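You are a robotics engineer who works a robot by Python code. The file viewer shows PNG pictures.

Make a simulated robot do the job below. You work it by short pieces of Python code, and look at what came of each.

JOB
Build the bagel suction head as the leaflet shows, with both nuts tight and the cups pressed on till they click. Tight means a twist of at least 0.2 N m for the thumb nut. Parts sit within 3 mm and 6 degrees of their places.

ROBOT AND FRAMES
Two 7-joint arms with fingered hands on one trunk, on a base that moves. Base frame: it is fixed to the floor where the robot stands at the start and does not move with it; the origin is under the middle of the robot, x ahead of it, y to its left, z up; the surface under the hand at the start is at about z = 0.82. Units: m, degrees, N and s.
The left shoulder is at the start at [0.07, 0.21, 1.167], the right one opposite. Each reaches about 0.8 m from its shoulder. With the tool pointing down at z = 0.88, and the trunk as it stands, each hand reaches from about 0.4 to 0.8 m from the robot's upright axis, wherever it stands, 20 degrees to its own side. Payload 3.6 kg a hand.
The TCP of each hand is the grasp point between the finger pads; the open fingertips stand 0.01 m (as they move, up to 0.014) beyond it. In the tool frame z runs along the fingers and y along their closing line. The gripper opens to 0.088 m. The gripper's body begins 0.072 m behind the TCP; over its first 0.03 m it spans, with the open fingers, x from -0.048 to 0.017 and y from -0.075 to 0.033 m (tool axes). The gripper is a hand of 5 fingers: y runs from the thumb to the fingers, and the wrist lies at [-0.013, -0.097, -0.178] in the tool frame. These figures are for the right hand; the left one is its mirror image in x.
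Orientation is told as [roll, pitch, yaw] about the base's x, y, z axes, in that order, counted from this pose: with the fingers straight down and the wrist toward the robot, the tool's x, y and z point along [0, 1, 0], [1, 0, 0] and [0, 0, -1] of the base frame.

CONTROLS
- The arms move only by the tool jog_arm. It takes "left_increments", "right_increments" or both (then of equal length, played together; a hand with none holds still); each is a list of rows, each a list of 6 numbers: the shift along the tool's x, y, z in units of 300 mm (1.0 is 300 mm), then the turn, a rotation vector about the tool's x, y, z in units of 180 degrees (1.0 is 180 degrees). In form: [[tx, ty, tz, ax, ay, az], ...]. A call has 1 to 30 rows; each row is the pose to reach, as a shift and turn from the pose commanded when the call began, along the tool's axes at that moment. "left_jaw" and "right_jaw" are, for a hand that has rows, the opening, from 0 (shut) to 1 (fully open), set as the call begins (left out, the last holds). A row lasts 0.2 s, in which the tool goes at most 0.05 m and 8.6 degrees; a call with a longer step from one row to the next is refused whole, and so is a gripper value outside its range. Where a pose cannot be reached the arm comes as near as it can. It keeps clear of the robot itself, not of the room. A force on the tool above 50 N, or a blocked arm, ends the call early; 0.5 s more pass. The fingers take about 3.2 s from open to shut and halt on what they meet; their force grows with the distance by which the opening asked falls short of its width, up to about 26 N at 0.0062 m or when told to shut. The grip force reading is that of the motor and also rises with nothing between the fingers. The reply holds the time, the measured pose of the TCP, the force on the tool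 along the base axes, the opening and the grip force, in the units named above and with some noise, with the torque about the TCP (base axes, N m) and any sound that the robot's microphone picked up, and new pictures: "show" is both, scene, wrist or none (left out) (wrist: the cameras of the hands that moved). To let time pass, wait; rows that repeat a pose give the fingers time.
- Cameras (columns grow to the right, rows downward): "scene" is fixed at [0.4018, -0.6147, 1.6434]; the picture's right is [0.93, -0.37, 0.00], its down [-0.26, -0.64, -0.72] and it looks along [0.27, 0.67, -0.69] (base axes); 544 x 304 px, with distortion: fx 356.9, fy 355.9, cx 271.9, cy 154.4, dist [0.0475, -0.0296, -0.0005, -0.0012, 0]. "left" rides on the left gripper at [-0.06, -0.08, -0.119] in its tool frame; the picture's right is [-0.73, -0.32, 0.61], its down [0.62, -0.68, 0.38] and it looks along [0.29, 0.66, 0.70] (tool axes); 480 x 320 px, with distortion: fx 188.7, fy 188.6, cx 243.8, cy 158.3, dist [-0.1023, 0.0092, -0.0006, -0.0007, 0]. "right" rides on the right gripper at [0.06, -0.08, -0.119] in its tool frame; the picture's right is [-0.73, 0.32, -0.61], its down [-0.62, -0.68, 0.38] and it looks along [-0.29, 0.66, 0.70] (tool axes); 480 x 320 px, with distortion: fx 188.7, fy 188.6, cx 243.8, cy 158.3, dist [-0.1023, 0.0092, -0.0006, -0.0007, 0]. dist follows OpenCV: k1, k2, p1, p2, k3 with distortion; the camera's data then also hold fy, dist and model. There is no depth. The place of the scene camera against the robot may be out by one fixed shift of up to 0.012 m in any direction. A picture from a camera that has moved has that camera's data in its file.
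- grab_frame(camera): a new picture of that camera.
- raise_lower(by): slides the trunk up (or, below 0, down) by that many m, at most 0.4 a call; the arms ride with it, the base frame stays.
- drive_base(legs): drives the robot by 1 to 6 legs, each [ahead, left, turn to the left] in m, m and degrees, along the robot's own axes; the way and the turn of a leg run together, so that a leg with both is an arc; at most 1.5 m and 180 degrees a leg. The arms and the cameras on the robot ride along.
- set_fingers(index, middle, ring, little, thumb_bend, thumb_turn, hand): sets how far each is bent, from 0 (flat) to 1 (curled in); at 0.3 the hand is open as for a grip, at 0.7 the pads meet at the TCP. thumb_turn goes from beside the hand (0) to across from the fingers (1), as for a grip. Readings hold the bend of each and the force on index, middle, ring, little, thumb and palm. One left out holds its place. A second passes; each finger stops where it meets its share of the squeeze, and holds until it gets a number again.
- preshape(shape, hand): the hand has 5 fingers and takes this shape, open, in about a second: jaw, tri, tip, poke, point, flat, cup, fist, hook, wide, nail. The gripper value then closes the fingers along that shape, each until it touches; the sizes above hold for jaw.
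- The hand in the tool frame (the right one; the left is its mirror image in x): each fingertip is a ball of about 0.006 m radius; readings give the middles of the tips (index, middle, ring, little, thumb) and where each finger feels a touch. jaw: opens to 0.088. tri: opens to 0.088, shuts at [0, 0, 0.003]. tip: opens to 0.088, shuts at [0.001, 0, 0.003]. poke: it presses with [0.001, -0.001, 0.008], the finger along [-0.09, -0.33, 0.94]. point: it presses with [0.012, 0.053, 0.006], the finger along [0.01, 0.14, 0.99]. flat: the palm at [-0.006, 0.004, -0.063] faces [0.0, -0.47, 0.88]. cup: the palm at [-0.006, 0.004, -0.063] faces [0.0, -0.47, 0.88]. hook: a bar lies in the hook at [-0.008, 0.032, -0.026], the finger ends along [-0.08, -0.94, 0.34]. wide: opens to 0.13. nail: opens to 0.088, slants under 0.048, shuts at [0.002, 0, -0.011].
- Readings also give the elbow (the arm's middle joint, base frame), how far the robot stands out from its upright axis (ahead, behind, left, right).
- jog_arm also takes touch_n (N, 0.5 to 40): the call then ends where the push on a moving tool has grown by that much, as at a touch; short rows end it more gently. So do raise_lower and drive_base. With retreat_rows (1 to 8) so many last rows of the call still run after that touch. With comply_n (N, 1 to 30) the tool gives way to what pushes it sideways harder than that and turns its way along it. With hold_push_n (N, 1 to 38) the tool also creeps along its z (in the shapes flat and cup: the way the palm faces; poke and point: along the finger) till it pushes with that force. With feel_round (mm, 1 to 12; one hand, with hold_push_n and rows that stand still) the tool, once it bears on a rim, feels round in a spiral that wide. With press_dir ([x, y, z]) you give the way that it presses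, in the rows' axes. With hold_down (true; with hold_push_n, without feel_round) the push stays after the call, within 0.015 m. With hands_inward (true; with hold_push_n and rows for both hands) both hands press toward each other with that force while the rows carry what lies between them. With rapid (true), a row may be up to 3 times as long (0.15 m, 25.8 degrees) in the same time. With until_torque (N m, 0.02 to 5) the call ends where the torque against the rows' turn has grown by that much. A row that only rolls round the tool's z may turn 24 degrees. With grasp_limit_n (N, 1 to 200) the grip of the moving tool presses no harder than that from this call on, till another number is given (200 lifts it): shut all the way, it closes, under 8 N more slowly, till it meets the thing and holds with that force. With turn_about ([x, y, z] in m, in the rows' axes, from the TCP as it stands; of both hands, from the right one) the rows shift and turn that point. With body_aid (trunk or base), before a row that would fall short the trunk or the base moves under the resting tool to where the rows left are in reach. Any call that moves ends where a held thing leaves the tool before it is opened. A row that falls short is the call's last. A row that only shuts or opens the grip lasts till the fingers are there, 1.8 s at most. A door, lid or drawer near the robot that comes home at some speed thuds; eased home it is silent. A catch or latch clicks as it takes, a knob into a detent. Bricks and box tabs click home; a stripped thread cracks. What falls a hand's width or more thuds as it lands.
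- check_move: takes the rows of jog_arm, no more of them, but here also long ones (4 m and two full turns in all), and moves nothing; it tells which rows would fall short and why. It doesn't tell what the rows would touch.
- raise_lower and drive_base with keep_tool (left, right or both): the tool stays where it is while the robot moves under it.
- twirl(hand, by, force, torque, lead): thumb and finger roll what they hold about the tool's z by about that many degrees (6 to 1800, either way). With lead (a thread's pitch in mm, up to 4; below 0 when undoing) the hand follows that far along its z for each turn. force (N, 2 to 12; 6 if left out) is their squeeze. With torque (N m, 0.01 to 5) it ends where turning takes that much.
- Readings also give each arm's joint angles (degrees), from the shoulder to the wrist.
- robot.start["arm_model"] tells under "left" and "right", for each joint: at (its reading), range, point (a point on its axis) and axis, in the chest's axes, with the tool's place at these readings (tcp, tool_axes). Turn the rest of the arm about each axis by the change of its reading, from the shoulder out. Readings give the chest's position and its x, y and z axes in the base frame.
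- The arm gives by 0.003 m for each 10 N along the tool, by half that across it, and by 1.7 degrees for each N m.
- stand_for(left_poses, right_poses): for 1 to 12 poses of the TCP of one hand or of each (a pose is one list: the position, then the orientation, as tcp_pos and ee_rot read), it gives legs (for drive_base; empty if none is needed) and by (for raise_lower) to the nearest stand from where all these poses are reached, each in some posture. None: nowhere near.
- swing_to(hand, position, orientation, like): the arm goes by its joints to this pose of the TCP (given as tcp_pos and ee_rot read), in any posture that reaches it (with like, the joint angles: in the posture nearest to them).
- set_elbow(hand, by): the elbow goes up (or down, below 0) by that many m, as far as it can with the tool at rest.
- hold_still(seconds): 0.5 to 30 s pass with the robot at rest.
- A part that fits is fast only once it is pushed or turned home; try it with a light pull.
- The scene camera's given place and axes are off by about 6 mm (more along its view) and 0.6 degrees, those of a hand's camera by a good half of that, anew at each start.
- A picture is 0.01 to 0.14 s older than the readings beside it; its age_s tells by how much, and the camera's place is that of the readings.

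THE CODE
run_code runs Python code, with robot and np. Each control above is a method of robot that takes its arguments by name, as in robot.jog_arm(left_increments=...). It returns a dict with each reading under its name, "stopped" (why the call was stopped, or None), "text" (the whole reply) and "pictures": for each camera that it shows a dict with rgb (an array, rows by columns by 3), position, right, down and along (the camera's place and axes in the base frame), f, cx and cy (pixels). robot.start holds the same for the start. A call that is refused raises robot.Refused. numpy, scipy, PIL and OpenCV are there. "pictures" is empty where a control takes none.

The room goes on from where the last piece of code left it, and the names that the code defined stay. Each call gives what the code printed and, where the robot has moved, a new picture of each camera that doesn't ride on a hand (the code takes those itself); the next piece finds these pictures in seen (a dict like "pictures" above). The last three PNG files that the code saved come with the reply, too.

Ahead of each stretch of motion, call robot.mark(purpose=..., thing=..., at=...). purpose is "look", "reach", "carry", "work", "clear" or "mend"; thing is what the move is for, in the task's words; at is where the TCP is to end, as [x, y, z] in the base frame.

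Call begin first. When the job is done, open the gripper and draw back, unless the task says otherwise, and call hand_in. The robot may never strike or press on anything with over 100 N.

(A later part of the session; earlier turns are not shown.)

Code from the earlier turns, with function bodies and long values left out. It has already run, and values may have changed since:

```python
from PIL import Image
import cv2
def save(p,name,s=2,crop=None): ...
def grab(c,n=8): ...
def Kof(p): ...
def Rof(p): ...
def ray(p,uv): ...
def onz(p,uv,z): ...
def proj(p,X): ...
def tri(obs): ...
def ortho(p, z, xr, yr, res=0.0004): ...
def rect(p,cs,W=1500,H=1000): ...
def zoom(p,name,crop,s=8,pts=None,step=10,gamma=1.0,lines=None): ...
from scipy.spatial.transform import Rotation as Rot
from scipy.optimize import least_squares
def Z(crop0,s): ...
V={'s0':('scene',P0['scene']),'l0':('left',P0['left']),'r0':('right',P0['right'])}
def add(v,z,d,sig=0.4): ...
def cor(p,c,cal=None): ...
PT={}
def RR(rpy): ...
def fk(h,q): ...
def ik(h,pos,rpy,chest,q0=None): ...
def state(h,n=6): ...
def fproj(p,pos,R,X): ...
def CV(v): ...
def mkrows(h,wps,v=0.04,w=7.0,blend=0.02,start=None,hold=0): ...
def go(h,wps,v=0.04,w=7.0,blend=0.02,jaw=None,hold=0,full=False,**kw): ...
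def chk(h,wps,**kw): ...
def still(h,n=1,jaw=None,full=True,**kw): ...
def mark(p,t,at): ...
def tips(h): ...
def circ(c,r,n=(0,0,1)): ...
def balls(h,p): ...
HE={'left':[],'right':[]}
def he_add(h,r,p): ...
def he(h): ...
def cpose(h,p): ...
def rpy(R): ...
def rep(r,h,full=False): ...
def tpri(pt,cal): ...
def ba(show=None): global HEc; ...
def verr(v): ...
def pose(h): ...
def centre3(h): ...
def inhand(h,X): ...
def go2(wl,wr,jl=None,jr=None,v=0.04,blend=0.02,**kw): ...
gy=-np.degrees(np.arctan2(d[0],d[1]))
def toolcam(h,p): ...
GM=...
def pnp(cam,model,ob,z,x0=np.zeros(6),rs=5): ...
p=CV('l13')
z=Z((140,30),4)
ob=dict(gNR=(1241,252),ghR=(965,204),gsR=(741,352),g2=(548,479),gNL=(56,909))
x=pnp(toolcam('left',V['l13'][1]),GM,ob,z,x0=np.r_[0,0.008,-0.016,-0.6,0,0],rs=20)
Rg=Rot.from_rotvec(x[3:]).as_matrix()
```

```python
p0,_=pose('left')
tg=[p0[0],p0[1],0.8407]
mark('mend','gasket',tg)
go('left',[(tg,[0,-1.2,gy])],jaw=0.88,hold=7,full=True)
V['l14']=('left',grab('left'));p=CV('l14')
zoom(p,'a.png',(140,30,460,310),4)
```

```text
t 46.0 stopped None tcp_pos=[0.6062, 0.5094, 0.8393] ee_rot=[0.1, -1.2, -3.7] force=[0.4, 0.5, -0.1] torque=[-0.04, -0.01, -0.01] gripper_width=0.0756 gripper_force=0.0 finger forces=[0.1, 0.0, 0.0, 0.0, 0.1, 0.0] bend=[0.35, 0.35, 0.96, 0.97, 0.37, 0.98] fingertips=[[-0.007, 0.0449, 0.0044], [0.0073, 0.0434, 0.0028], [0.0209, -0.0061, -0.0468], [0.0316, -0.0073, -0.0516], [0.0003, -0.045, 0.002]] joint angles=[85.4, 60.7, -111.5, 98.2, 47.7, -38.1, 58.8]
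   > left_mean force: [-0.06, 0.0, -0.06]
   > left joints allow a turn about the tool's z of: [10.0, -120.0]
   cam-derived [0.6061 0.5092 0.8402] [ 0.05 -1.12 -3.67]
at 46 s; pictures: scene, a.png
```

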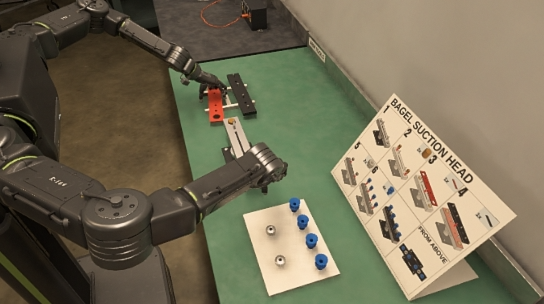

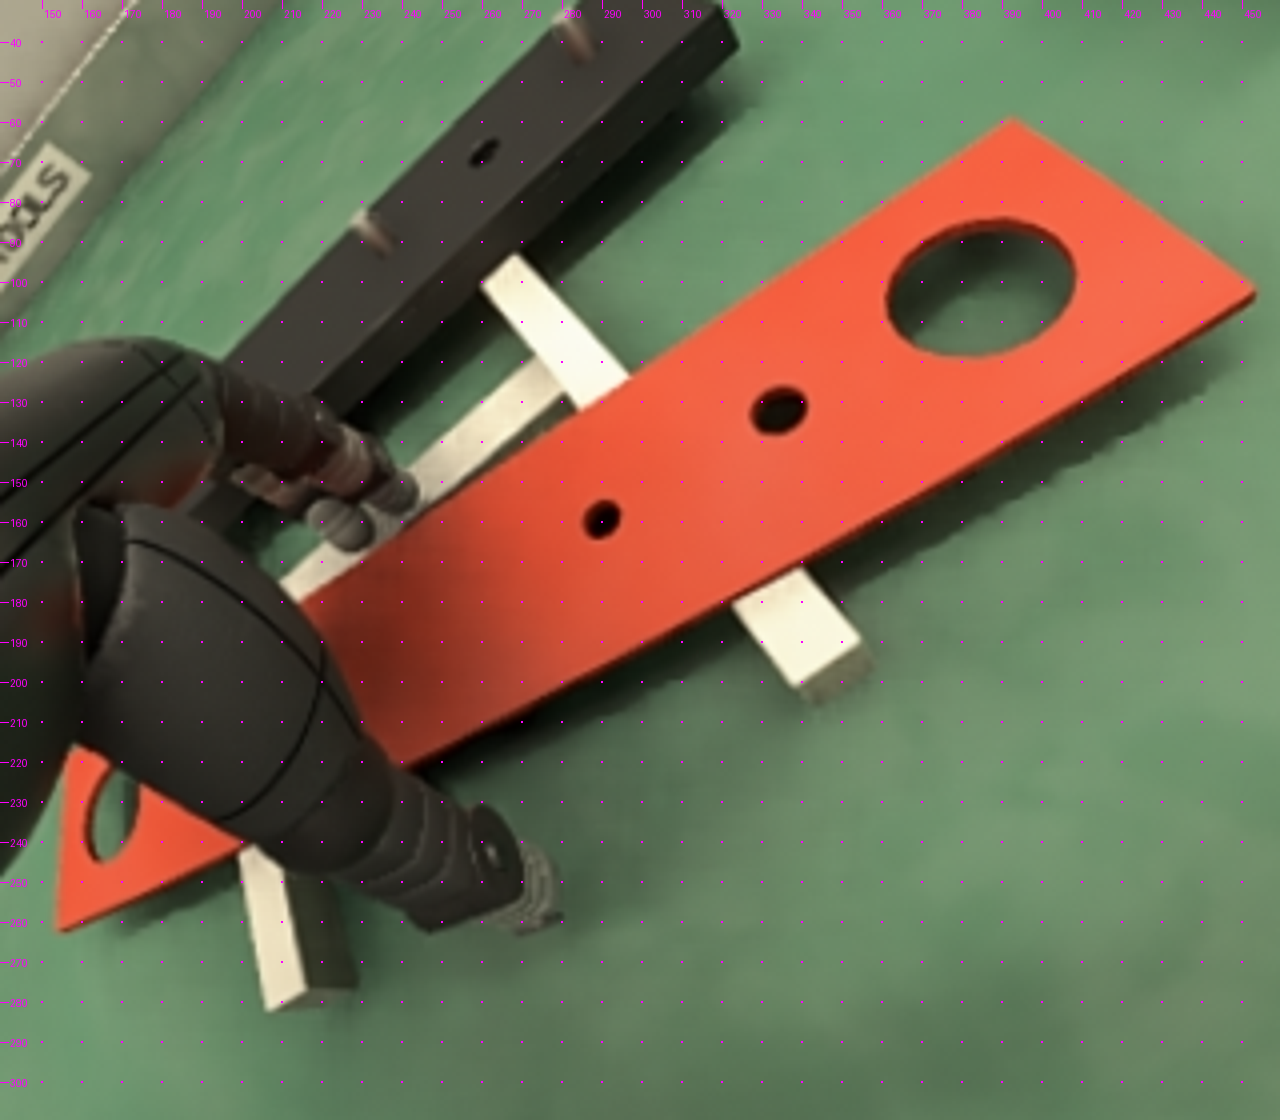

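```python
z=Z((140,30),4)
ob=dict(gFR=(1012,117),gNR=(1258,290),ghR=(979,286),gsR=(779,410),g2=(602,520),gNL=(56,934))
x=pnp(toolcam('left',V['l14'][1]),GM,ob,z,x0=np.r_[0,0.004,0.002,np.radians(1.15),0,0],rs=np.array([0.2,0.2,20]))
```

```text
pnp mm [-3.2  6.4  1.6] deg [ 1.13 -0.02  8.37] sd [0.2 0.2 0.3] [0.19 0.12 0.1 ] res [0.3 0.1 0.4 0.2 0.1 0.1]
at 46 s; pictures: none, as the robot has not moved
```

```python
p0,R=pose('left')
tg=p0+R@np.array([x[0],x[1],0]);tg[2]=p0[2]+0.0005
mark('mend','gasket',tg)
go('left',[(tg,[0,-1.2,rpy(R)[2]-8.37])],jaw=0.72,hold=1)
r=still('left',1,jaw=0.49,grasp_limit_n=4)
V['l15']=('left',grab('left'));p=CV('l15')
zoom(p,'a.png',(140,30,460,310),4)
```

```text
t 47.2 stopped None tcp_pos=[0.6109, 0.5056, 0.8408] ee_rot=[0.0, -1.3, -12.2] force=[0.0, 0.0, 0.2] torque=[0.01, 0.01, -0.02] gripper_width=0.0622 gripper_force=0.1
   > left joints allow a turn about the tool's z of: [10.0, -130.0]
   cam-derived [0.6113 0.5051 0.8411] [  0.04  -1.07 -12.2 ]
t 48.6 stopped None tcp_pos=[0.6111, 0.5056, 0.8409] ee_rot=[0.1, -1.3, -12.2] force=[0.3, -0.4, -0.4] torque=[-0.04, 0.01, 0.0] gripper_width=0.0461 gripper_force=4.2 finger forces=[2.1, 1.8, 0.0, 0.0, 3.5, 0.0] bend=[0.49, 0.49, 0.99, 0.99, 0.48, 1.0] fingertips=[[-0.007, 0.0289, 0.0033], [0.0077, 0.0289, 0.0042], [0.0204, -0.0063, -0.0509], [0.0297, -0.0074, -0.056], [-0.0009, -0.0298, 0.003]] joint angles=[89.6, 59.5, -116.9, 95.1, 57.1, -30.5, 45.6]
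   > left_mean force: [0.0, -0.21, 0.02]
   > left_touch: [[-0.0068, 0.0242, 0.0026], [0.0074, 0.0254, 0.0028], -, -, [-0.0001, -0.0251, 0.0032]]
   > left joints allow a turn about the tool's z of: [10.0, -130.0]
   cam-derived [0.6115 0.5052 0.8412] [  0.07  -1.07 -12.2 ]
at 49 s; pictures: scene, a.png
```

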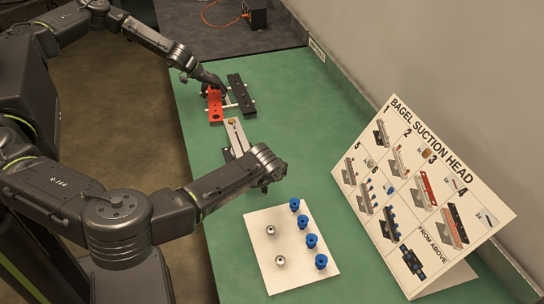

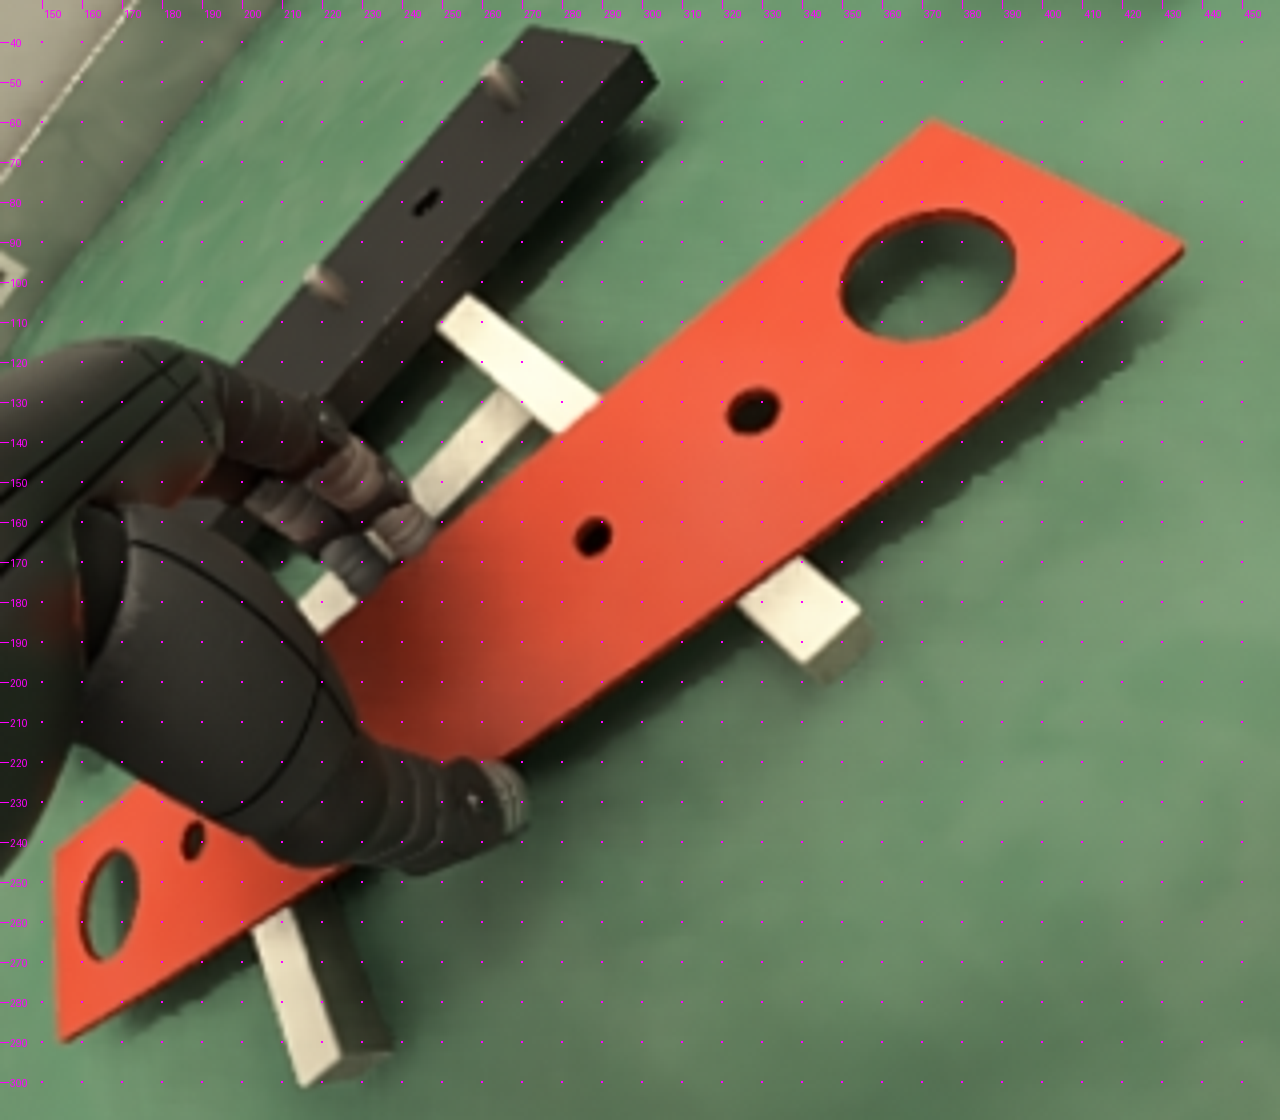

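```python
from scipy.ndimage import map_coordinates
def contour(holes):
    X=[];N=[]
    for s in np.arange(-.131,.132,.004):
        X+=[(s,.025,0),(s,-.025,0)];N+=[(0,1,0),(0,-1,0)]
    for s in np.arange(-.021,.022,.003):
        X+=[(.135,s,0),(-.135,s,0)];N+=[(1,0,0),(-1,0,0)]
    for c,r,n in holes:
        for t in np.linspace(0,2*np.pi,n,endpoint=False):
            X.append((c+r*np.cos(t),r*np.sin(t),0));N.append((-np.cos(t),-np.sin(t),0))
    return np.array(X,float),np.array(N,float)
GC=contour([(-.11,.013,36),(.11,.013,36),(-.075,.0045,20),(.075,.0045,20),(-.04,.0035,12)])
def tf(x,X): return np.asarray(X,float)@Rot.from_rotvec(x[3:6]).as_matrix().T+x[:3]
def track(cam,x,ch,C=GC,thr=25):
    X,N=C;x=np.r_[x[:6],0]
    for rng in [6,3,2]:
        uv=proj(cam,tf(x,X));tt=proj(cam,tf(x,X+np.cross(N,[0,0,1])*1e-4))-uv;n=np.c_[-tt[:,1],tt[:,0]];n/=np.linalg.norm(n,axis=1)[:,None]
        n*=np.sign(((proj(cam,tf(x,X+N*1e-4))-uv)*n).sum(1))[:,None]
        s=np.arange(-rng,rng+.01,.1);g=uv[:,None]+s[None,:,None]*n[:,None]
        val=map_coordinates(ch,[g[...,1],g[...,0]],order=3,mode='nearest');dv=-np.gradient(val,.1,axis=1)
        k=dv.argmax(1);ok=(dv.max(1)>thr)&(k>0)&(k<len(s)-1)&(uv[:,0]>3)&(uv[:,0]<476)&(uv[:,1]>3)&(uv[:,1]<316)
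        e=uv+s[k][:,None]*n
        f=lambda x:((proj(cam,tf(x,X[ok]))-e[ok])*n[ok]).sum(1)+x[6]*1000
        so=least_squares(f,x,x_scale=0.001,loss='cauchy',f_scale=0.4);x=so.x
    print('track mm',(x[:3]*1000).round(1),'deg',np.degrees(x[3:6]).round(2),'n',ok.sum(),'med',np.median(abs(so.fun)).round(2),'bias',round(x[6]*1000,2))
    return x[:6]
def red(p): a=p['rgb'].astype(float);return cv2.GaussianBlur(a[...,0]-0.6*a[...,1],(0,0),0.6)
cam=toolcam('left',V['l15'][1]);xg=track(cam,np.r_[0,0,0.0015,0.02,0,0],red(cam))
p0,R=pose('left')
mark('carry','gasket',[0.608,0.1685,0.94])
go('left',[(p0+[0,0,0.02],None)],v=0.008,full=True)
cam=toolcam('left',grab('left'));xg=track(cam,xg,red(cam))
zoom(cam,'a.png',(140,30,460,310),4,pts=tf(xg,list(GM.values())))
```

```text
track mm [ 0.5 -0.5  2.1] deg [0.71 0.1  0.14] n 248 med 0.15 bias 0.05
t 50.0 stopped None tcp_pos=[0.6107, 0.5067, 0.8594] ee_rot=[0.1, -1.3, -12.2] force=[0.1, -0.5, -0.5] torque=[0.0, 0.01, 0.02] gripper_width=0.0464 gripper_force=3.9 finger forces=[1.9, 1.6, 0.1, 0.1, 3.7, 0.0] bend=[0.49, 0.49, 1.0, 1.0, 0.48, 1.0] fingertips=[[-0.007, 0.0289, 0.0033], [0.0071, 0.0298, 0.0031], [0.0203, -0.0051, -0.0517], [0.031, -0.0055, -0.0567], [-0.0009, -0.0298, 0.003]] joint angles=[92.0, 60.8, -116.4, 96.9, 59.8, -32.7, 43.4]
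   > left_touch: [[-0.0068, 0.0239, 0.0032], [0.0075, 0.0237, 0.0032], -, -, [0.0001, -0.0264, 0.0034]]
   > left joints allow a turn about the tool's z of: [10.0, -120.0]
   cam-derived [0.6109 0.5058 0.8602] [  0.04  -1.14 -12.31]
track mm [ 0.4 -0.8  2.3] deg [0.19 1.59 0.47] n 242 med 0.12 bias 0.03
at 50 s; pictures: scene, a.png
```

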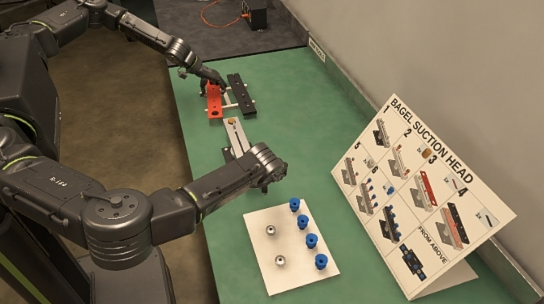

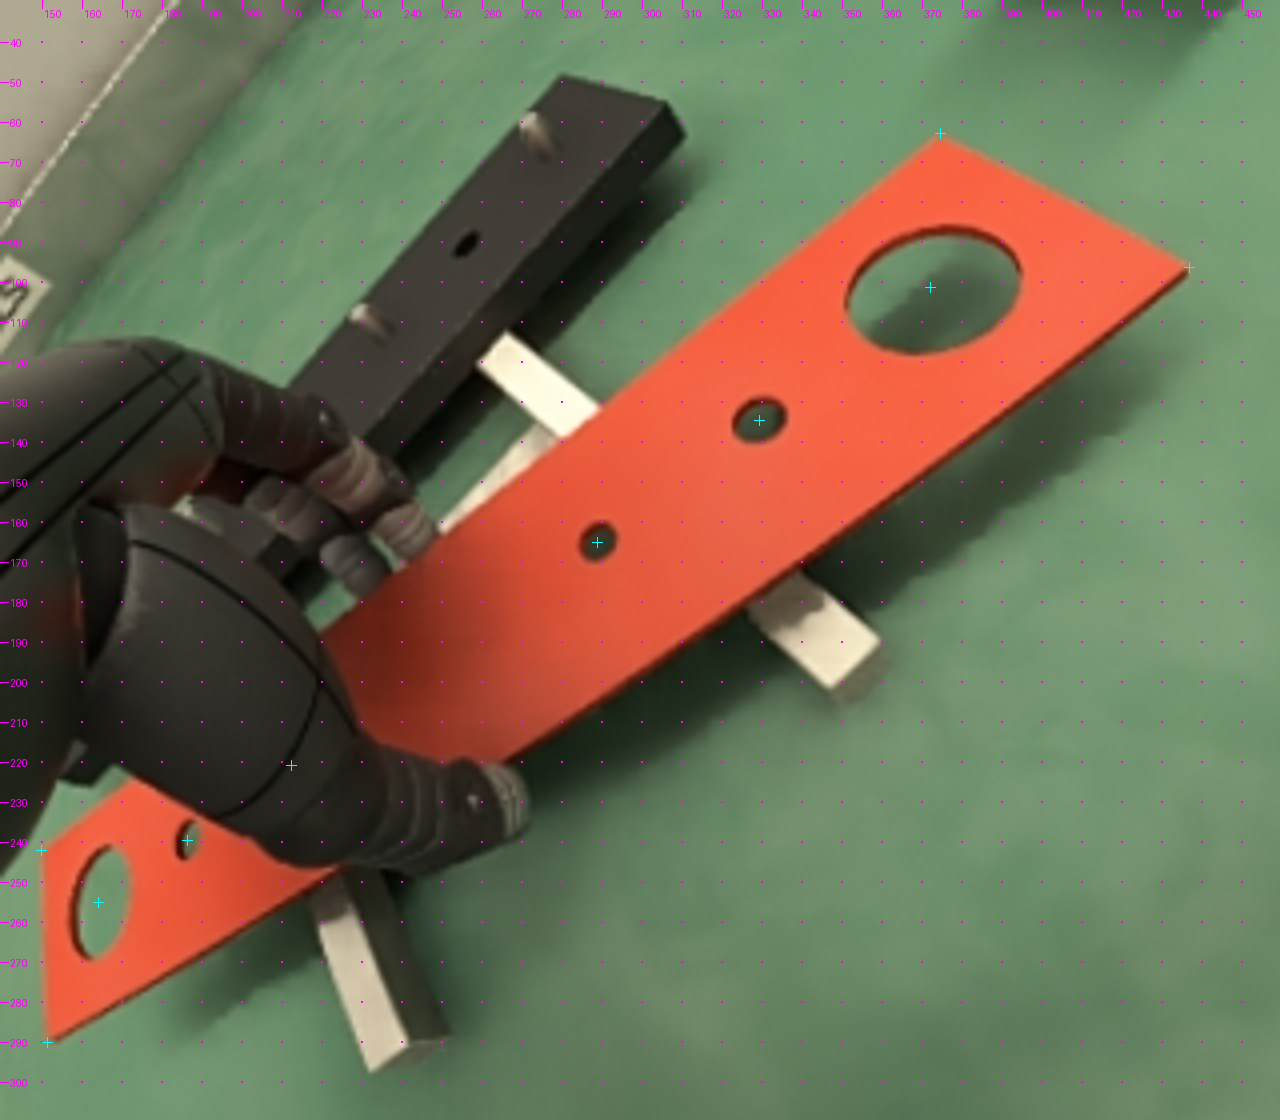

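```python
bc=(PT['sLt']+PT['sRt'])/2;d=PT['sLt']-PT['sRt'];by=-np.degrees(np.arctan2(d[0],d[1]));print(bc,by)
RB=RR([0,0,by])
def tool_for(x,c,Rp=None):
    Rt=(RB if Rp is None else Rp)@Rot.from_rotvec(x[3:]).as_matrix().T;return np.array(c)-Rt@x[:3],Rt
tg,Rt=tool_for(xg,[bc[0],bc[1],0.940])
p0,R=pose('left')
wps=[([p0[0],p0[1]-0.01,0.955],None),([tg[0],tg[1]+0.03,0.955],Rt),(tg,Rt)]
chk('left',wps,v=0.03)
mark('carry','gasket',tg)
go('left',wps,v=0.03,full=True)
V['l16']=('left',grab('left'));V['r16']=('right',grab('right'))
cam=toolcam('left',V['l16'][1]);xg=track(cam,xg,red(cam))
zoom(CV('l16'),'a.png',(140,30,460,320),4,pts=[PT[k] for k in ['sLt','sRt','sLb','sRb','bNL','bNR','boltL','boltR']])
zoom(CV('r16'),'b.png',(130,0,260,150),7,pts=[PT[k] for k in ['sLt','sRt','sLb','sRb','bNR','boltL','boltR']])
```

```text
[0.6079 0.1684 0.9272] -3.737626536134637
every row is in reach
left fingertips at the last pose, as now bent (base frame): [[0.638, 0.16, 0.94], [0.639, 0.174, 0.939], [0.605, 0.191, 0.994], [0.605, 0.202, 0.998], [0.579, 0.17, 0.939]]
t 53.7 stopped None tcp_pos=[0.6112, 0.1682, 0.9415] ee_rot=[-1.6, -0.3, -3.5] force=[0.4, -0.7, 0.2] torque=[-0.02, 0.01, -0.01] gripper_width=0.0457 gripper_force=4.3 finger forces=[2.5, 1.5, 0.0, 0.1, 3.9, 0.1] bend=[0.49, 0.49, 1.0, 1.0, 0.5, 1.0] fingertips=[[-0.007, 0.0289, 0.0033], [0.0071, 0.0298, 0.0031], [0.0203, -0.0051, -0.0517], [0.031, -0.0055, -0.0567], [0.0002, -0.0298, 0.0021]] joint angles=[95.4, 13.4, -104.9, 91.1, 56.7, -67.4, 85.6]
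   > left_touch: [[-0.0072, 0.025, 0.003], [0.0069, 0.0242, 0.0028], -, -, [-0.0004, -0.0248, 0.0021]]
   > left joints allow a turn about the tool's z of: [110.0, -70.0]
   cam-derived [0.6107 0.1678 0.9414] [-1.62 -0.16 -3.61]
track mm [ 0.3 -0.4  2.2] deg [ 1.26  0.98 -0.03] n 230 med 0.09 bias 0.02
at 54 s; pictures: scene, a.png, b.png
```

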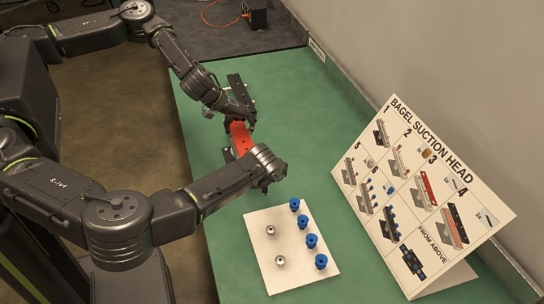

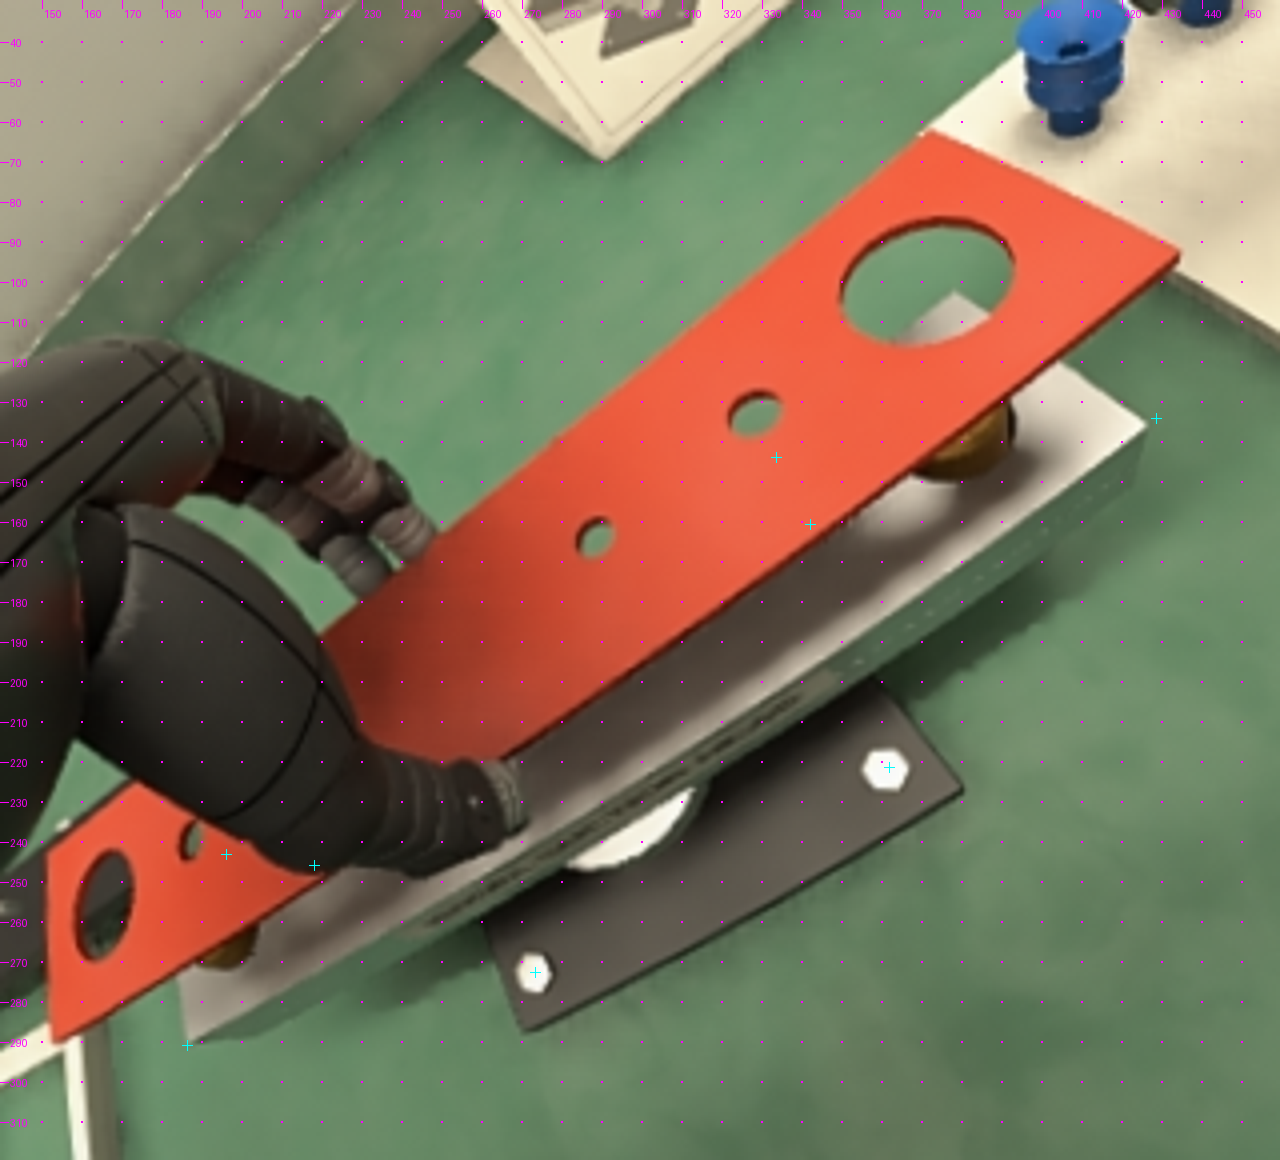

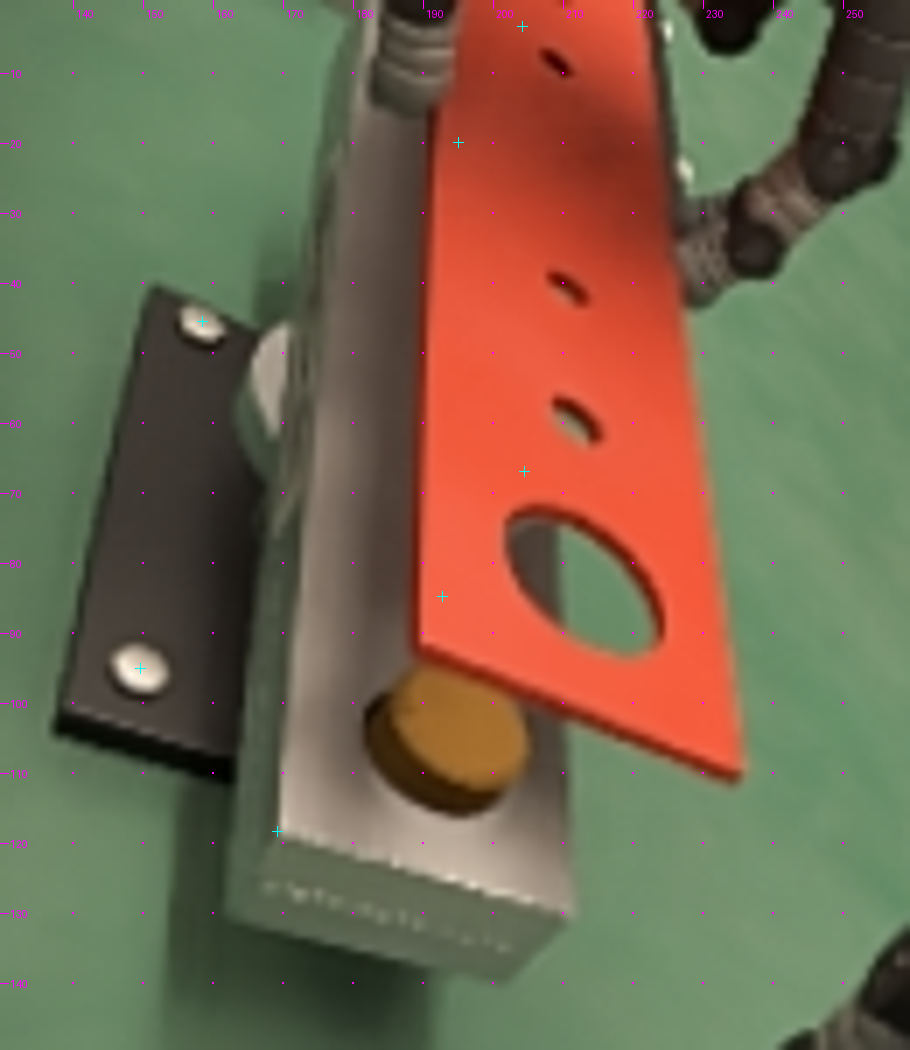

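```python
add('l16',Z((140,30),4),dict(bNR=(1148,425),bFR=(955,290),bNL=(188,1043),boltR=(885,770),boltL=(534,973),c1=(1073,32)),0.5)
add('r16',Z((130,0),7),dict(bNR=(279,832),bFR=(576,912),boltR=(140,668),boltL=(202,324)),0.5)
ba(['sLt','sRt','bNL','bNR','bFL','bFR'])
def shift(a,b,box):
    f=lambda p:cv2.cvtColor(p['rgb'][box[1]:box[3],box[0]:box[2]],cv2.COLOR_RGB2GRAY).astype(np.float32)
    W=np.eye(2,3,dtype=np.float32);cv2.findTransformECC(f(a),f(b),W,cv2.MOTION_TRANSLATION);return W[:,2]
print('shift',shift(V['r11'][1],V['r16'][1],(130,85,158,115)),proj(CV('r16'),PT['boltR'])-proj(CV('r11'),PT['boltR']))
def bodycam(p):
    global bc,by,RB
    bc=(PT['sLt']+PT['sRt'])/2;d=PT['sLt']-PT['sRt'];by=-np.degrees(np.arctan2(d[0],d[1]));RB=RR([0,0,by])
    q=dict(p);q['position']=RB.T@(p['position']-bc);q['right'],q['down'],q['along']=Rof(p)@RB;return q
def tobody(h,v,x):
    pp,R=cpose(h,V[v][1]);return np.r_[RB.T@(pp+R@x[:3]-bc),Rot.from_matrix(RB.T@R@Rot.from_rotvec(x[3:]).as_matrix()).as_rotvec()]
cl=bodycam(CV('l16'));cr=bodycam(CV('r16'))
x0=tobody('left','l16',xg);print(x0)
H2=[(-.075,0,0.003),(.075,0,0.003)]
xl=track(cl,x0,red(cl));print(tf(xl,H2)*1000)
xr=track(cr,xl,red(cr));print(tf(xr,H2)*1000)
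for k in ['gsR','ghR','g2']: print(k,tri([(cl,proj(cl,tf(xl,GM[k]))),(cr,proj(cr,tf(xr,GM[k])))]))
```

```text
cost 71.7 357
scene [1.  8.1 4.8] [0.58 0.07 0.17] [3.7 3.3 2.8]
left [0.7 1.1 5.4] [-0.23  0.16  0.08] [0.6 0.5 0.8]
right [ 3.3  1.  -1.8] [ 0.2  -0.28 -0.16] [0.5 0.4 0.6]
l11 [-0.1  0.8  0.6] [0.03 0.01 0.03]
l12 [ 0.9  0.6 -0.7] [ 0.03 -0.03 -0.08]
l16 [-0.1 -0.7 -0.9] [-0.02 -0.    0.06]
r16 [ 0.1  0.  -0.2] [-0.01 -0.   -0.01]
bFL [0.6408 0.3019 0.8964] [0.7 0.7 0.6] []
bFR [0.624  0.0327 0.8965] [0.4 0.4 0.6] []
bNL [0.5912 0.3046 0.8964] [0.6 0.6 0.6] []
bNR [0.5744 0.0354 0.8964] [0.4 0.4 0.6] []
sLt [0.6126 0.2433 0.9273] [0.6 0.5 0.7] []
sRt [0.6029 0.0936 0.9272] [0.4 0.4 0.7] []
shift [-0.0543 -0.4833] [-0.0462 -0.2801]
[-0.0006  0.0021 -0.0118  0.0192 -0.0113 -0.002 ]
track mm [ -1.5   1.6 -13.2] deg [ 1.03 -0.7  -0.2 ] n 230 med 0.1 bias 0.02
[[-76.4968   1.8506 -11.0961]
 [ 73.491    1.3169  -9.2601]]
track mm [ -2.7   1.1 -13.3] deg [ 1.7  -0.91 -0.12] n 162 med 0.08 bias 0.07
[[-77.7173   1.2298 -11.4796]
 [ 72.2633   0.8723  -9.0972]]
gsR (array([-0.0765,  0.0019, -0.0138]), [np.float64(0.2), np.float64(0.2)])
ghR (array([-0.1116,  0.0021, -0.0142]), [np.float64(0.1), np.float64(0.1)])
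g2 (array([-0.0414,  0.0018, -0.0134]), [np.float64(0.2), np.float64(0.2)])
at 54 s; pictures: none, as the robot has not moved
```

```python
def movepart(h,x,goal):
    # x: part pose in the body frame now; goal: wanted position of the part (level, aligned)
    pp,R=pose(h);Rp=RB@Rot.from_rotvec(x[3:]).as_matrix();c=bc+RB@x[:3];D=RB@Rp.T
    return bc+RB@np.array(goal)+D@(pp-c),D@R
xm=0.75*xl+0.25*xr
tg,Rt=movepart('left',xm,[0,0,-0.0045])
mark('carry','gasket',tg)
go('left',[(tg,Rt)],v=0.006)
def reg(cam,ref,ref_cam,names,w=7):
    # refine a camera's position from patches round known fixed points
    uv=[];X=[]
    g=lambda p:cv2.cvtColor(p['rgb'],cv2.COLOR_RGB2GRAY).astype(np.float32)
    A,B=g(ref),g(cam)
    for k in names:
        a=proj(ref_cam,PT[k]);b=proj(cam,PT[k])
        T=cv2.getRectSubPix(A,(2*w+1,2*w+1),tuple(map(float,a)));W=np.float32([[1,0,b[0]-w],[0,1,b[1]-w]])
        try: cc,W=cv2.findTransformECC(T,B,W,cv2.MOTION_TRANSLATION,(3,60,1e-5),None,3)
        except Exception: continue
        if cc>0.85: uv.append(W[:,2]+w);X.append(PT[k])
    def f(e):
        q=dict(cam);q['position']=cam['position']+e;return np.r_[(proj(q,np.array(X))-uv).ravel()/0.3,e/0.0015]
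    s=least_squares(f,np.zeros(3),x_scale=0.001);print('reg',len(X),(s.x*1000).round(1),(s.fun[:-3]*0.3).round(1))
    q=dict(cam);q['position']=cam['position']+s.x;return q
V['l17']=('left',grab('left'));V['r17']=('right',grab('right'))
cl=bodycam(reg(CV('l17'),V['l16'][1],CV('l16'),['bNR','bNL','boltR','boltL','c1']))
cr=bodycam(dict(CV('r16'),rgb=V['r17'][1]['rgb']));print(shift(V['r16'][1],V['r17'][1],(130,85,158,115)))
xl=track(cl,np.r_[0,0,-.0045,0,0,0],red(cl));print(tf(xl,H2)*1000)
xr=track(cr,xl,red(cr));print(tf(xr,H2)*1000)
L=[circ([s,0,0],0.004) for s in (-.075,.075)]
a=zoom(cl,None,(305,110,355,160),10);b=zoom(cr,None,(180,40,230,90),10);c=zoom(cl,None,(165,215,215,265),10)
a2=zoom(cl,None,(305,110,355,160),10,lines=L);b2=zoom(cr,None,(180,40,230,90),10,lines=L);c2=zoom(cl,None,(165,215,215,265),10,lines=L)
Image.fromarray(np.vstack([np.hstack([a,b,c]),np.hstack([a2,b2,c2])])).save('a.png')
```

```text
t 55.5 stopped None tcp_pos=[0.6083, 0.1714, 0.9328] ee_rot=[-0.7, -1.3, -3.1] force=[0.1, -0.4, 0.0] torque=[0.03, -0.02, 0.01] gripper_width=0.0459 gripper_force=4.1
   > left_touch: [[-0.0073, 0.0244, 0.0029], [0.0067, 0.0244, 0.0029], -, -, [-0.0006, -0.0265, 0.0032]]
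   > left joints allow a turn about the tool's z of: [120.0, -70.0]
   cam-derived [0.6082 0.1711 0.9332] [-1.   -1.19 -3.21]
reg 4 [ 0.1 -0.7  0.2] [ 0.2 -0.3  0.1  0.   0.1  0.2 -0.5  0.3]
[-0.0061 -0.045 ]
track mm [ 1.9 -0.6 -4.5] deg [-0.24  0.16 -0.31] n 236 med 0.1 bias 0.01
[[-73.1039  -0.1626  -1.3152]
 [ 76.8933  -0.9792  -1.7307]]
track mm [ 0.9 -0.9 -4.5] deg [ 0.53  0.08 -0.38] n 164 med 0.07 bias 0.04
[[-74.0613  -0.4657  -1.3887]
 [ 75.9352  -1.471   -1.5922]]
at 55 s; pictures: scene, a.png
```

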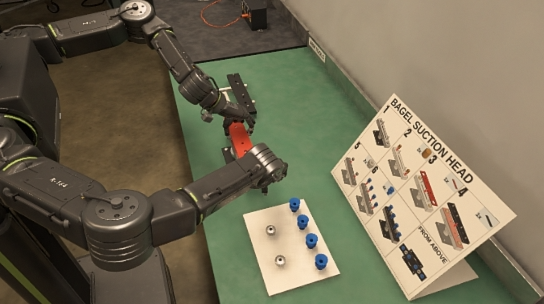

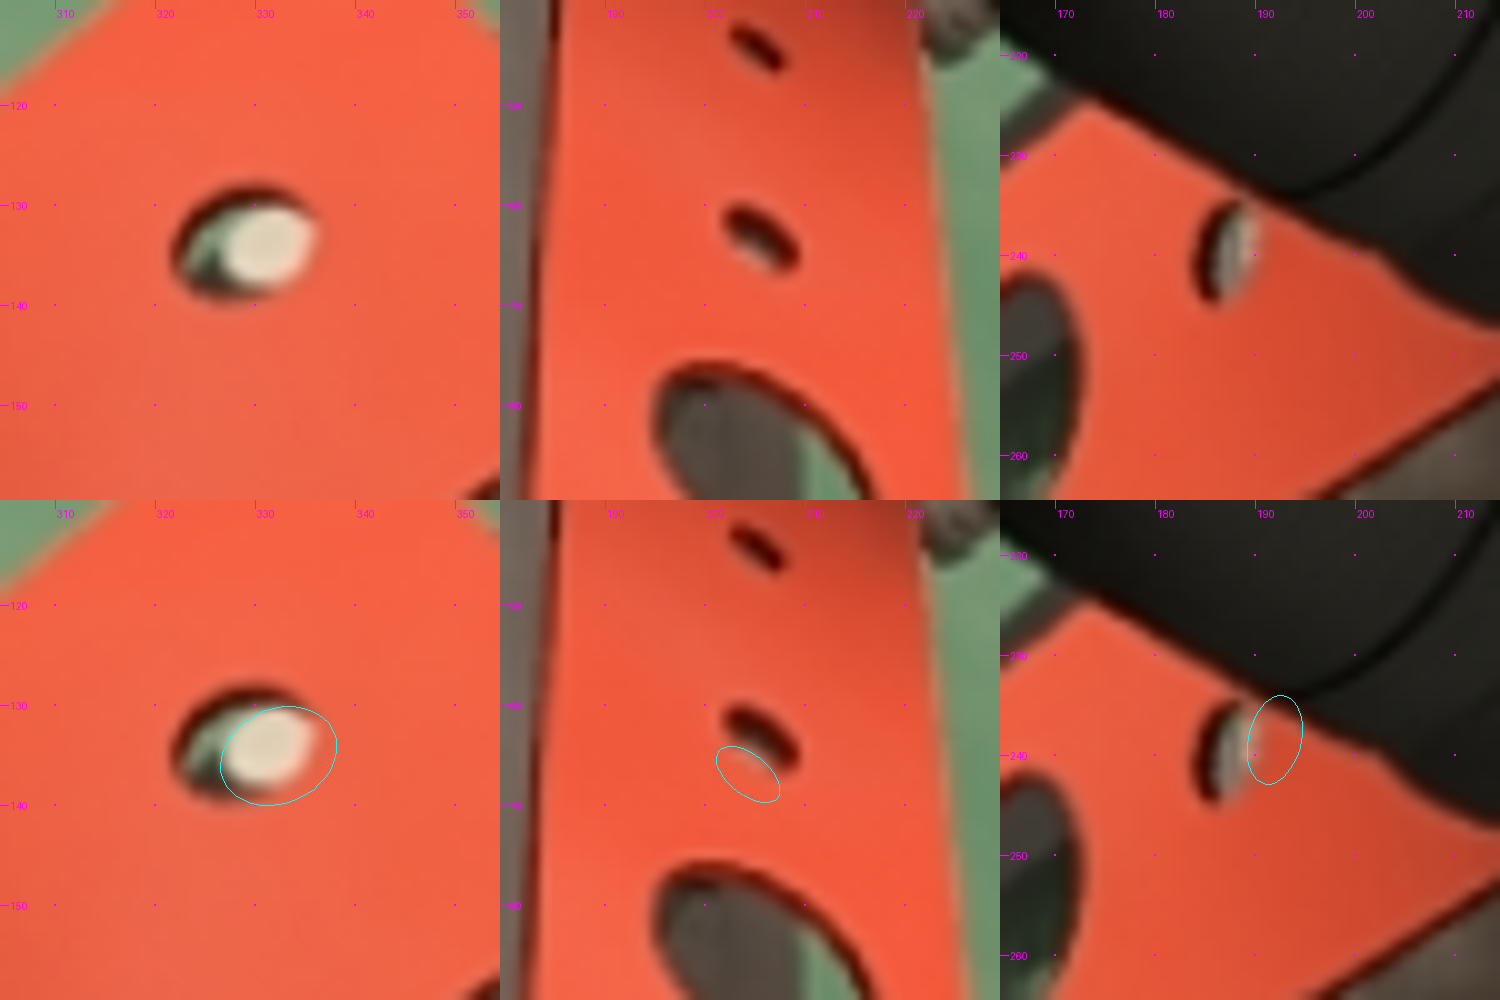

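```python
def meas(x0,chan=red,C=GC,thr=25,th=0.003):
    global cl,cr,xl,xr
    pl=grab('left');pr=grab('right')
    cl=bodycam(reg(cor(pl,'left'),V['l16'][1],CV('l16'),['bNR','bNL','boltR','boltL','c1']))
    cr=bodycam(dict(CV('r16'),rgb=pr['rgb']));print(shift(V['r16'][1],pr,(130,85,158,115)))
    H=[(-.075,0,th),(.075,0,th)]
    xl=track(cl,x0,chan(cl),C,thr);print((tf(xl,H)*1000).round(1).tolist())
    xr=track(cr,xl,chan(cr),C,thr);print((tf(xr,H)*1000).round(1).tolist())
    L=[circ([s,0,0],0.004) for s in (-.075,.075)]
    rows=[]
    for ln in (None,L):
        ims=[]
        for c,s in ((cl,-.075),(cr,-.075),(cl,.075)):
            u,v=proj(c,np.array([s,0,0])).round().astype(int);ims.append(zoom(c,None,(u-25,v-25,u+25,v+25),10,lines=ln))
        rows.append(np.hstack(ims))
    Image.fromarray(np.vstack(rows)).save('a.png')
    return 0.7*xl+0.3*xr
xm=0.7*xl+0.3*xr;xm[3:5]=0
tg,Rt=movepart('left',xm,[0,0,-0.004])
go('left',[(tg,Rt)],v=0.006)
xm=meas(np.r_[0,0,-.004,0,0,0])
```

```text
t 56.0 stopped None tcp_pos=[0.6077, 0.1694, 0.9346] ee_rot=[-0.8, -1.2, -3.6] force=[0.3, -0.1, -0.8] torque=[-0.02, 0.01, 0.0] gripper_width=0.0459 gripper_force=4.2
   > left_touch: [[-0.0072, 0.0247, 0.0025], [0.0066, 0.0244, 0.0031], -, -, [0.0003, -0.0265, 0.0034]]
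   > left joints allow a turn about the tool's z of: [120.0, -70.0]
   cam-derived [0.6077 0.1693 0.9342] [-0.83 -1.08 -3.65]
reg 5 [ 0.6 -0.7 -0.3] [-0.  -0.3  0.5  0.4  0.   0.  -0.   0.2 -0.5 -0.1]
[ 0.0129 -0.1217]
track mm [ 0.2 -0.6 -4.3] deg [-0.17  0.22  0.13] n 236 med 0.11 bias -0.01
[[-74.8, -0.7, -1.0], [75.2, -0.4, -1.6]]
track mm [ 0.4 -0.8 -4.2] deg [0.23 0.17 0.01] n 161 med 0.14 bias 0.05
[[-74.6, -0.9, -1.0], [75.4, -0.8, -1.4]]
at 56 s; pictures: scene, a.png
```

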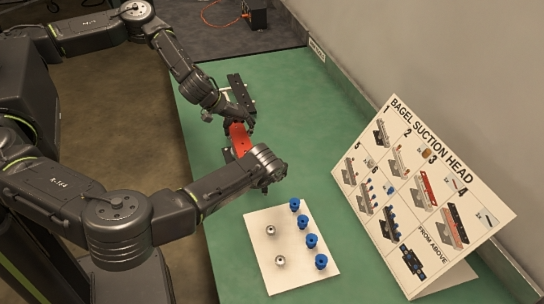

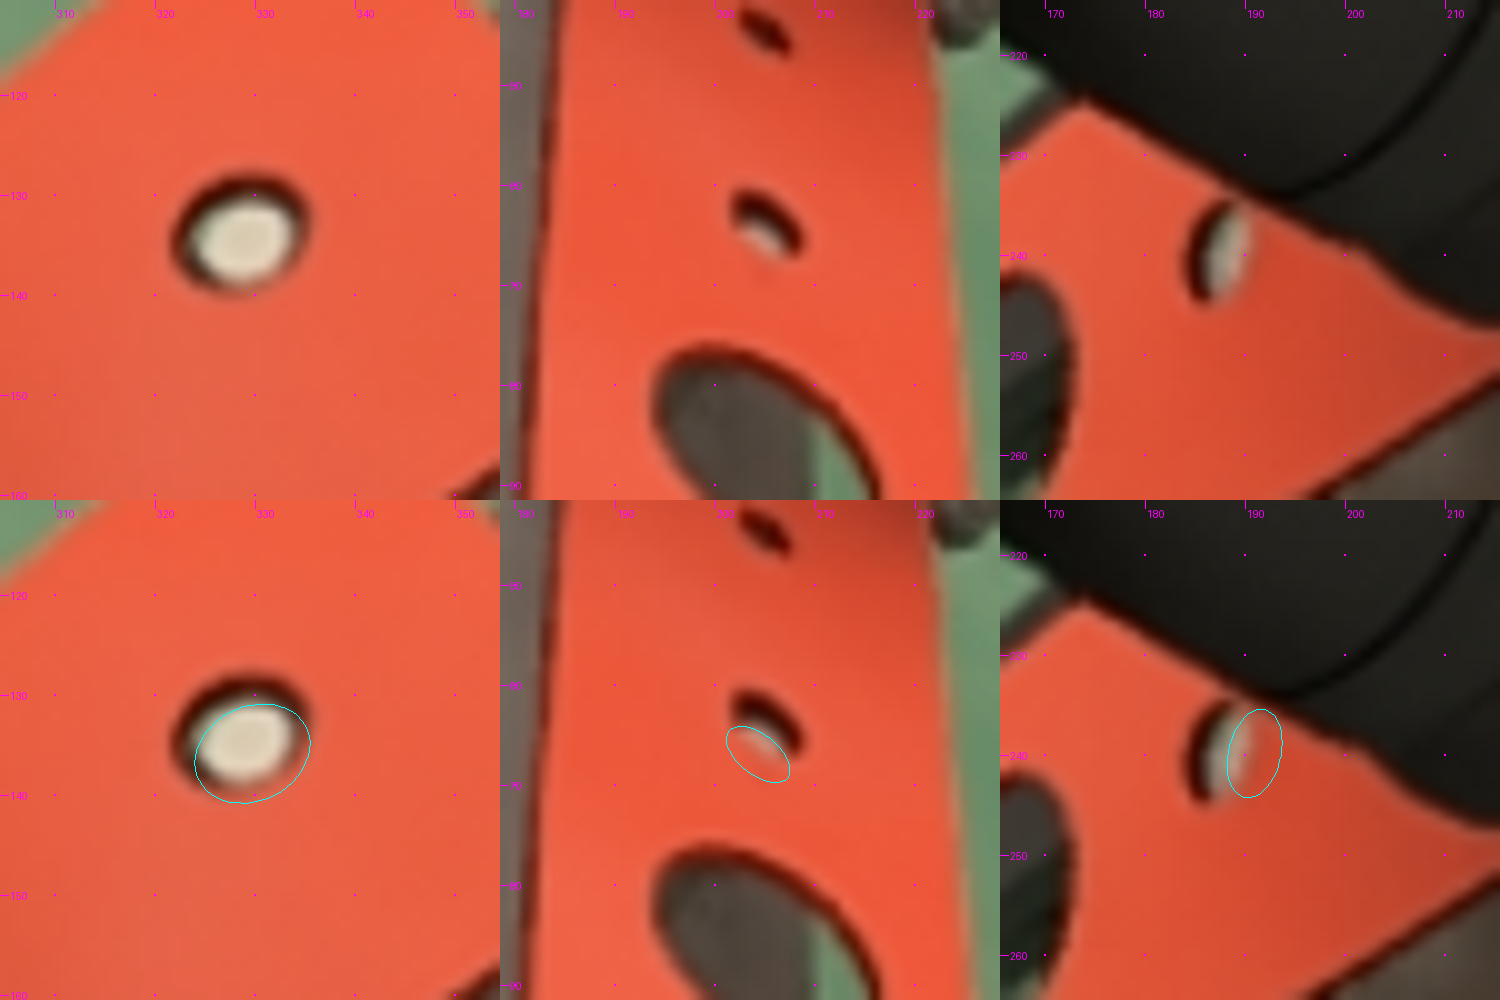

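```python
xm[3:]=0
tg,Rt=movepart('left',xm,[0,-0.0001,0.006])
mark('carry','gasket',[tg[0],tg[1],0.903])
go('left',[([tg[0],tg[1],0.932],None),(tg,None)],v=0.003,blend=0.0005,full=True)
xm=meas(np.r_[0,0,.006,0,0,0])
```

```text
t 57.6 stopped None tcp_pos=[0.6095, 0.1689, 0.9227] ee_rot=[-0.8, -1.2, -3.6] force=[-0.3, 0.8, -0.6] torque=[0.0, -0.02, -0.03] gripper_width=0.0459 gripper_force=4.2 finger forces=[2.3, 1.3, 0.0, 0.0, 3.6, 0.0] bend=[0.49, 0.49, 1.0, 1.0, 0.49, 1.0] fingertips=[[-0.007, 0.0289, 0.0033], [0.0071, 0.0298, 0.0031], [0.0203, -0.0051, -0.0517], [0.031, -0.0055, -0.0567], [0.0, -0.0299, 0.0028]] joint angles=[93.9, 12.7, -107.0, 91.1, 53.5, -66.5, 87.9]
   > left_touch: [[-0.0069, 0.0239, 0.003], [0.0067, 0.0237, 0.0028], -, -, [-0.0006, -0.0259, 0.0034]]
   > left joints allow a turn about the tool's z of: [120.0, -70.0]
   cam-derived [0.6093 0.1687 0.9231] [-0.87 -1.1  -3.68]
reg 4 [ 0.1 -0.5 -0.4] [ 0.1 -0.1  0.2  0.   0.2  0.2 -0.7  0.1]
[ 0.0115 -0.1161]
track mm [-0.2  0.4  6.1] deg [-0.36 -0.11  0.15] n 210 med 0.06 bias -0.06
[[-75.2, 0.2, 9.0], [74.8, 0.6, 9.2]]
track mm [-0.7  0.2  6.6] deg [ 0.12 -0.14  0.08] n 173 med 0.13 bias -0.02
[[-75.7, 0.1, 9.4], [74.3, 0.3, 9.7]]
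at 58 s; pictures: scene, a.png
```

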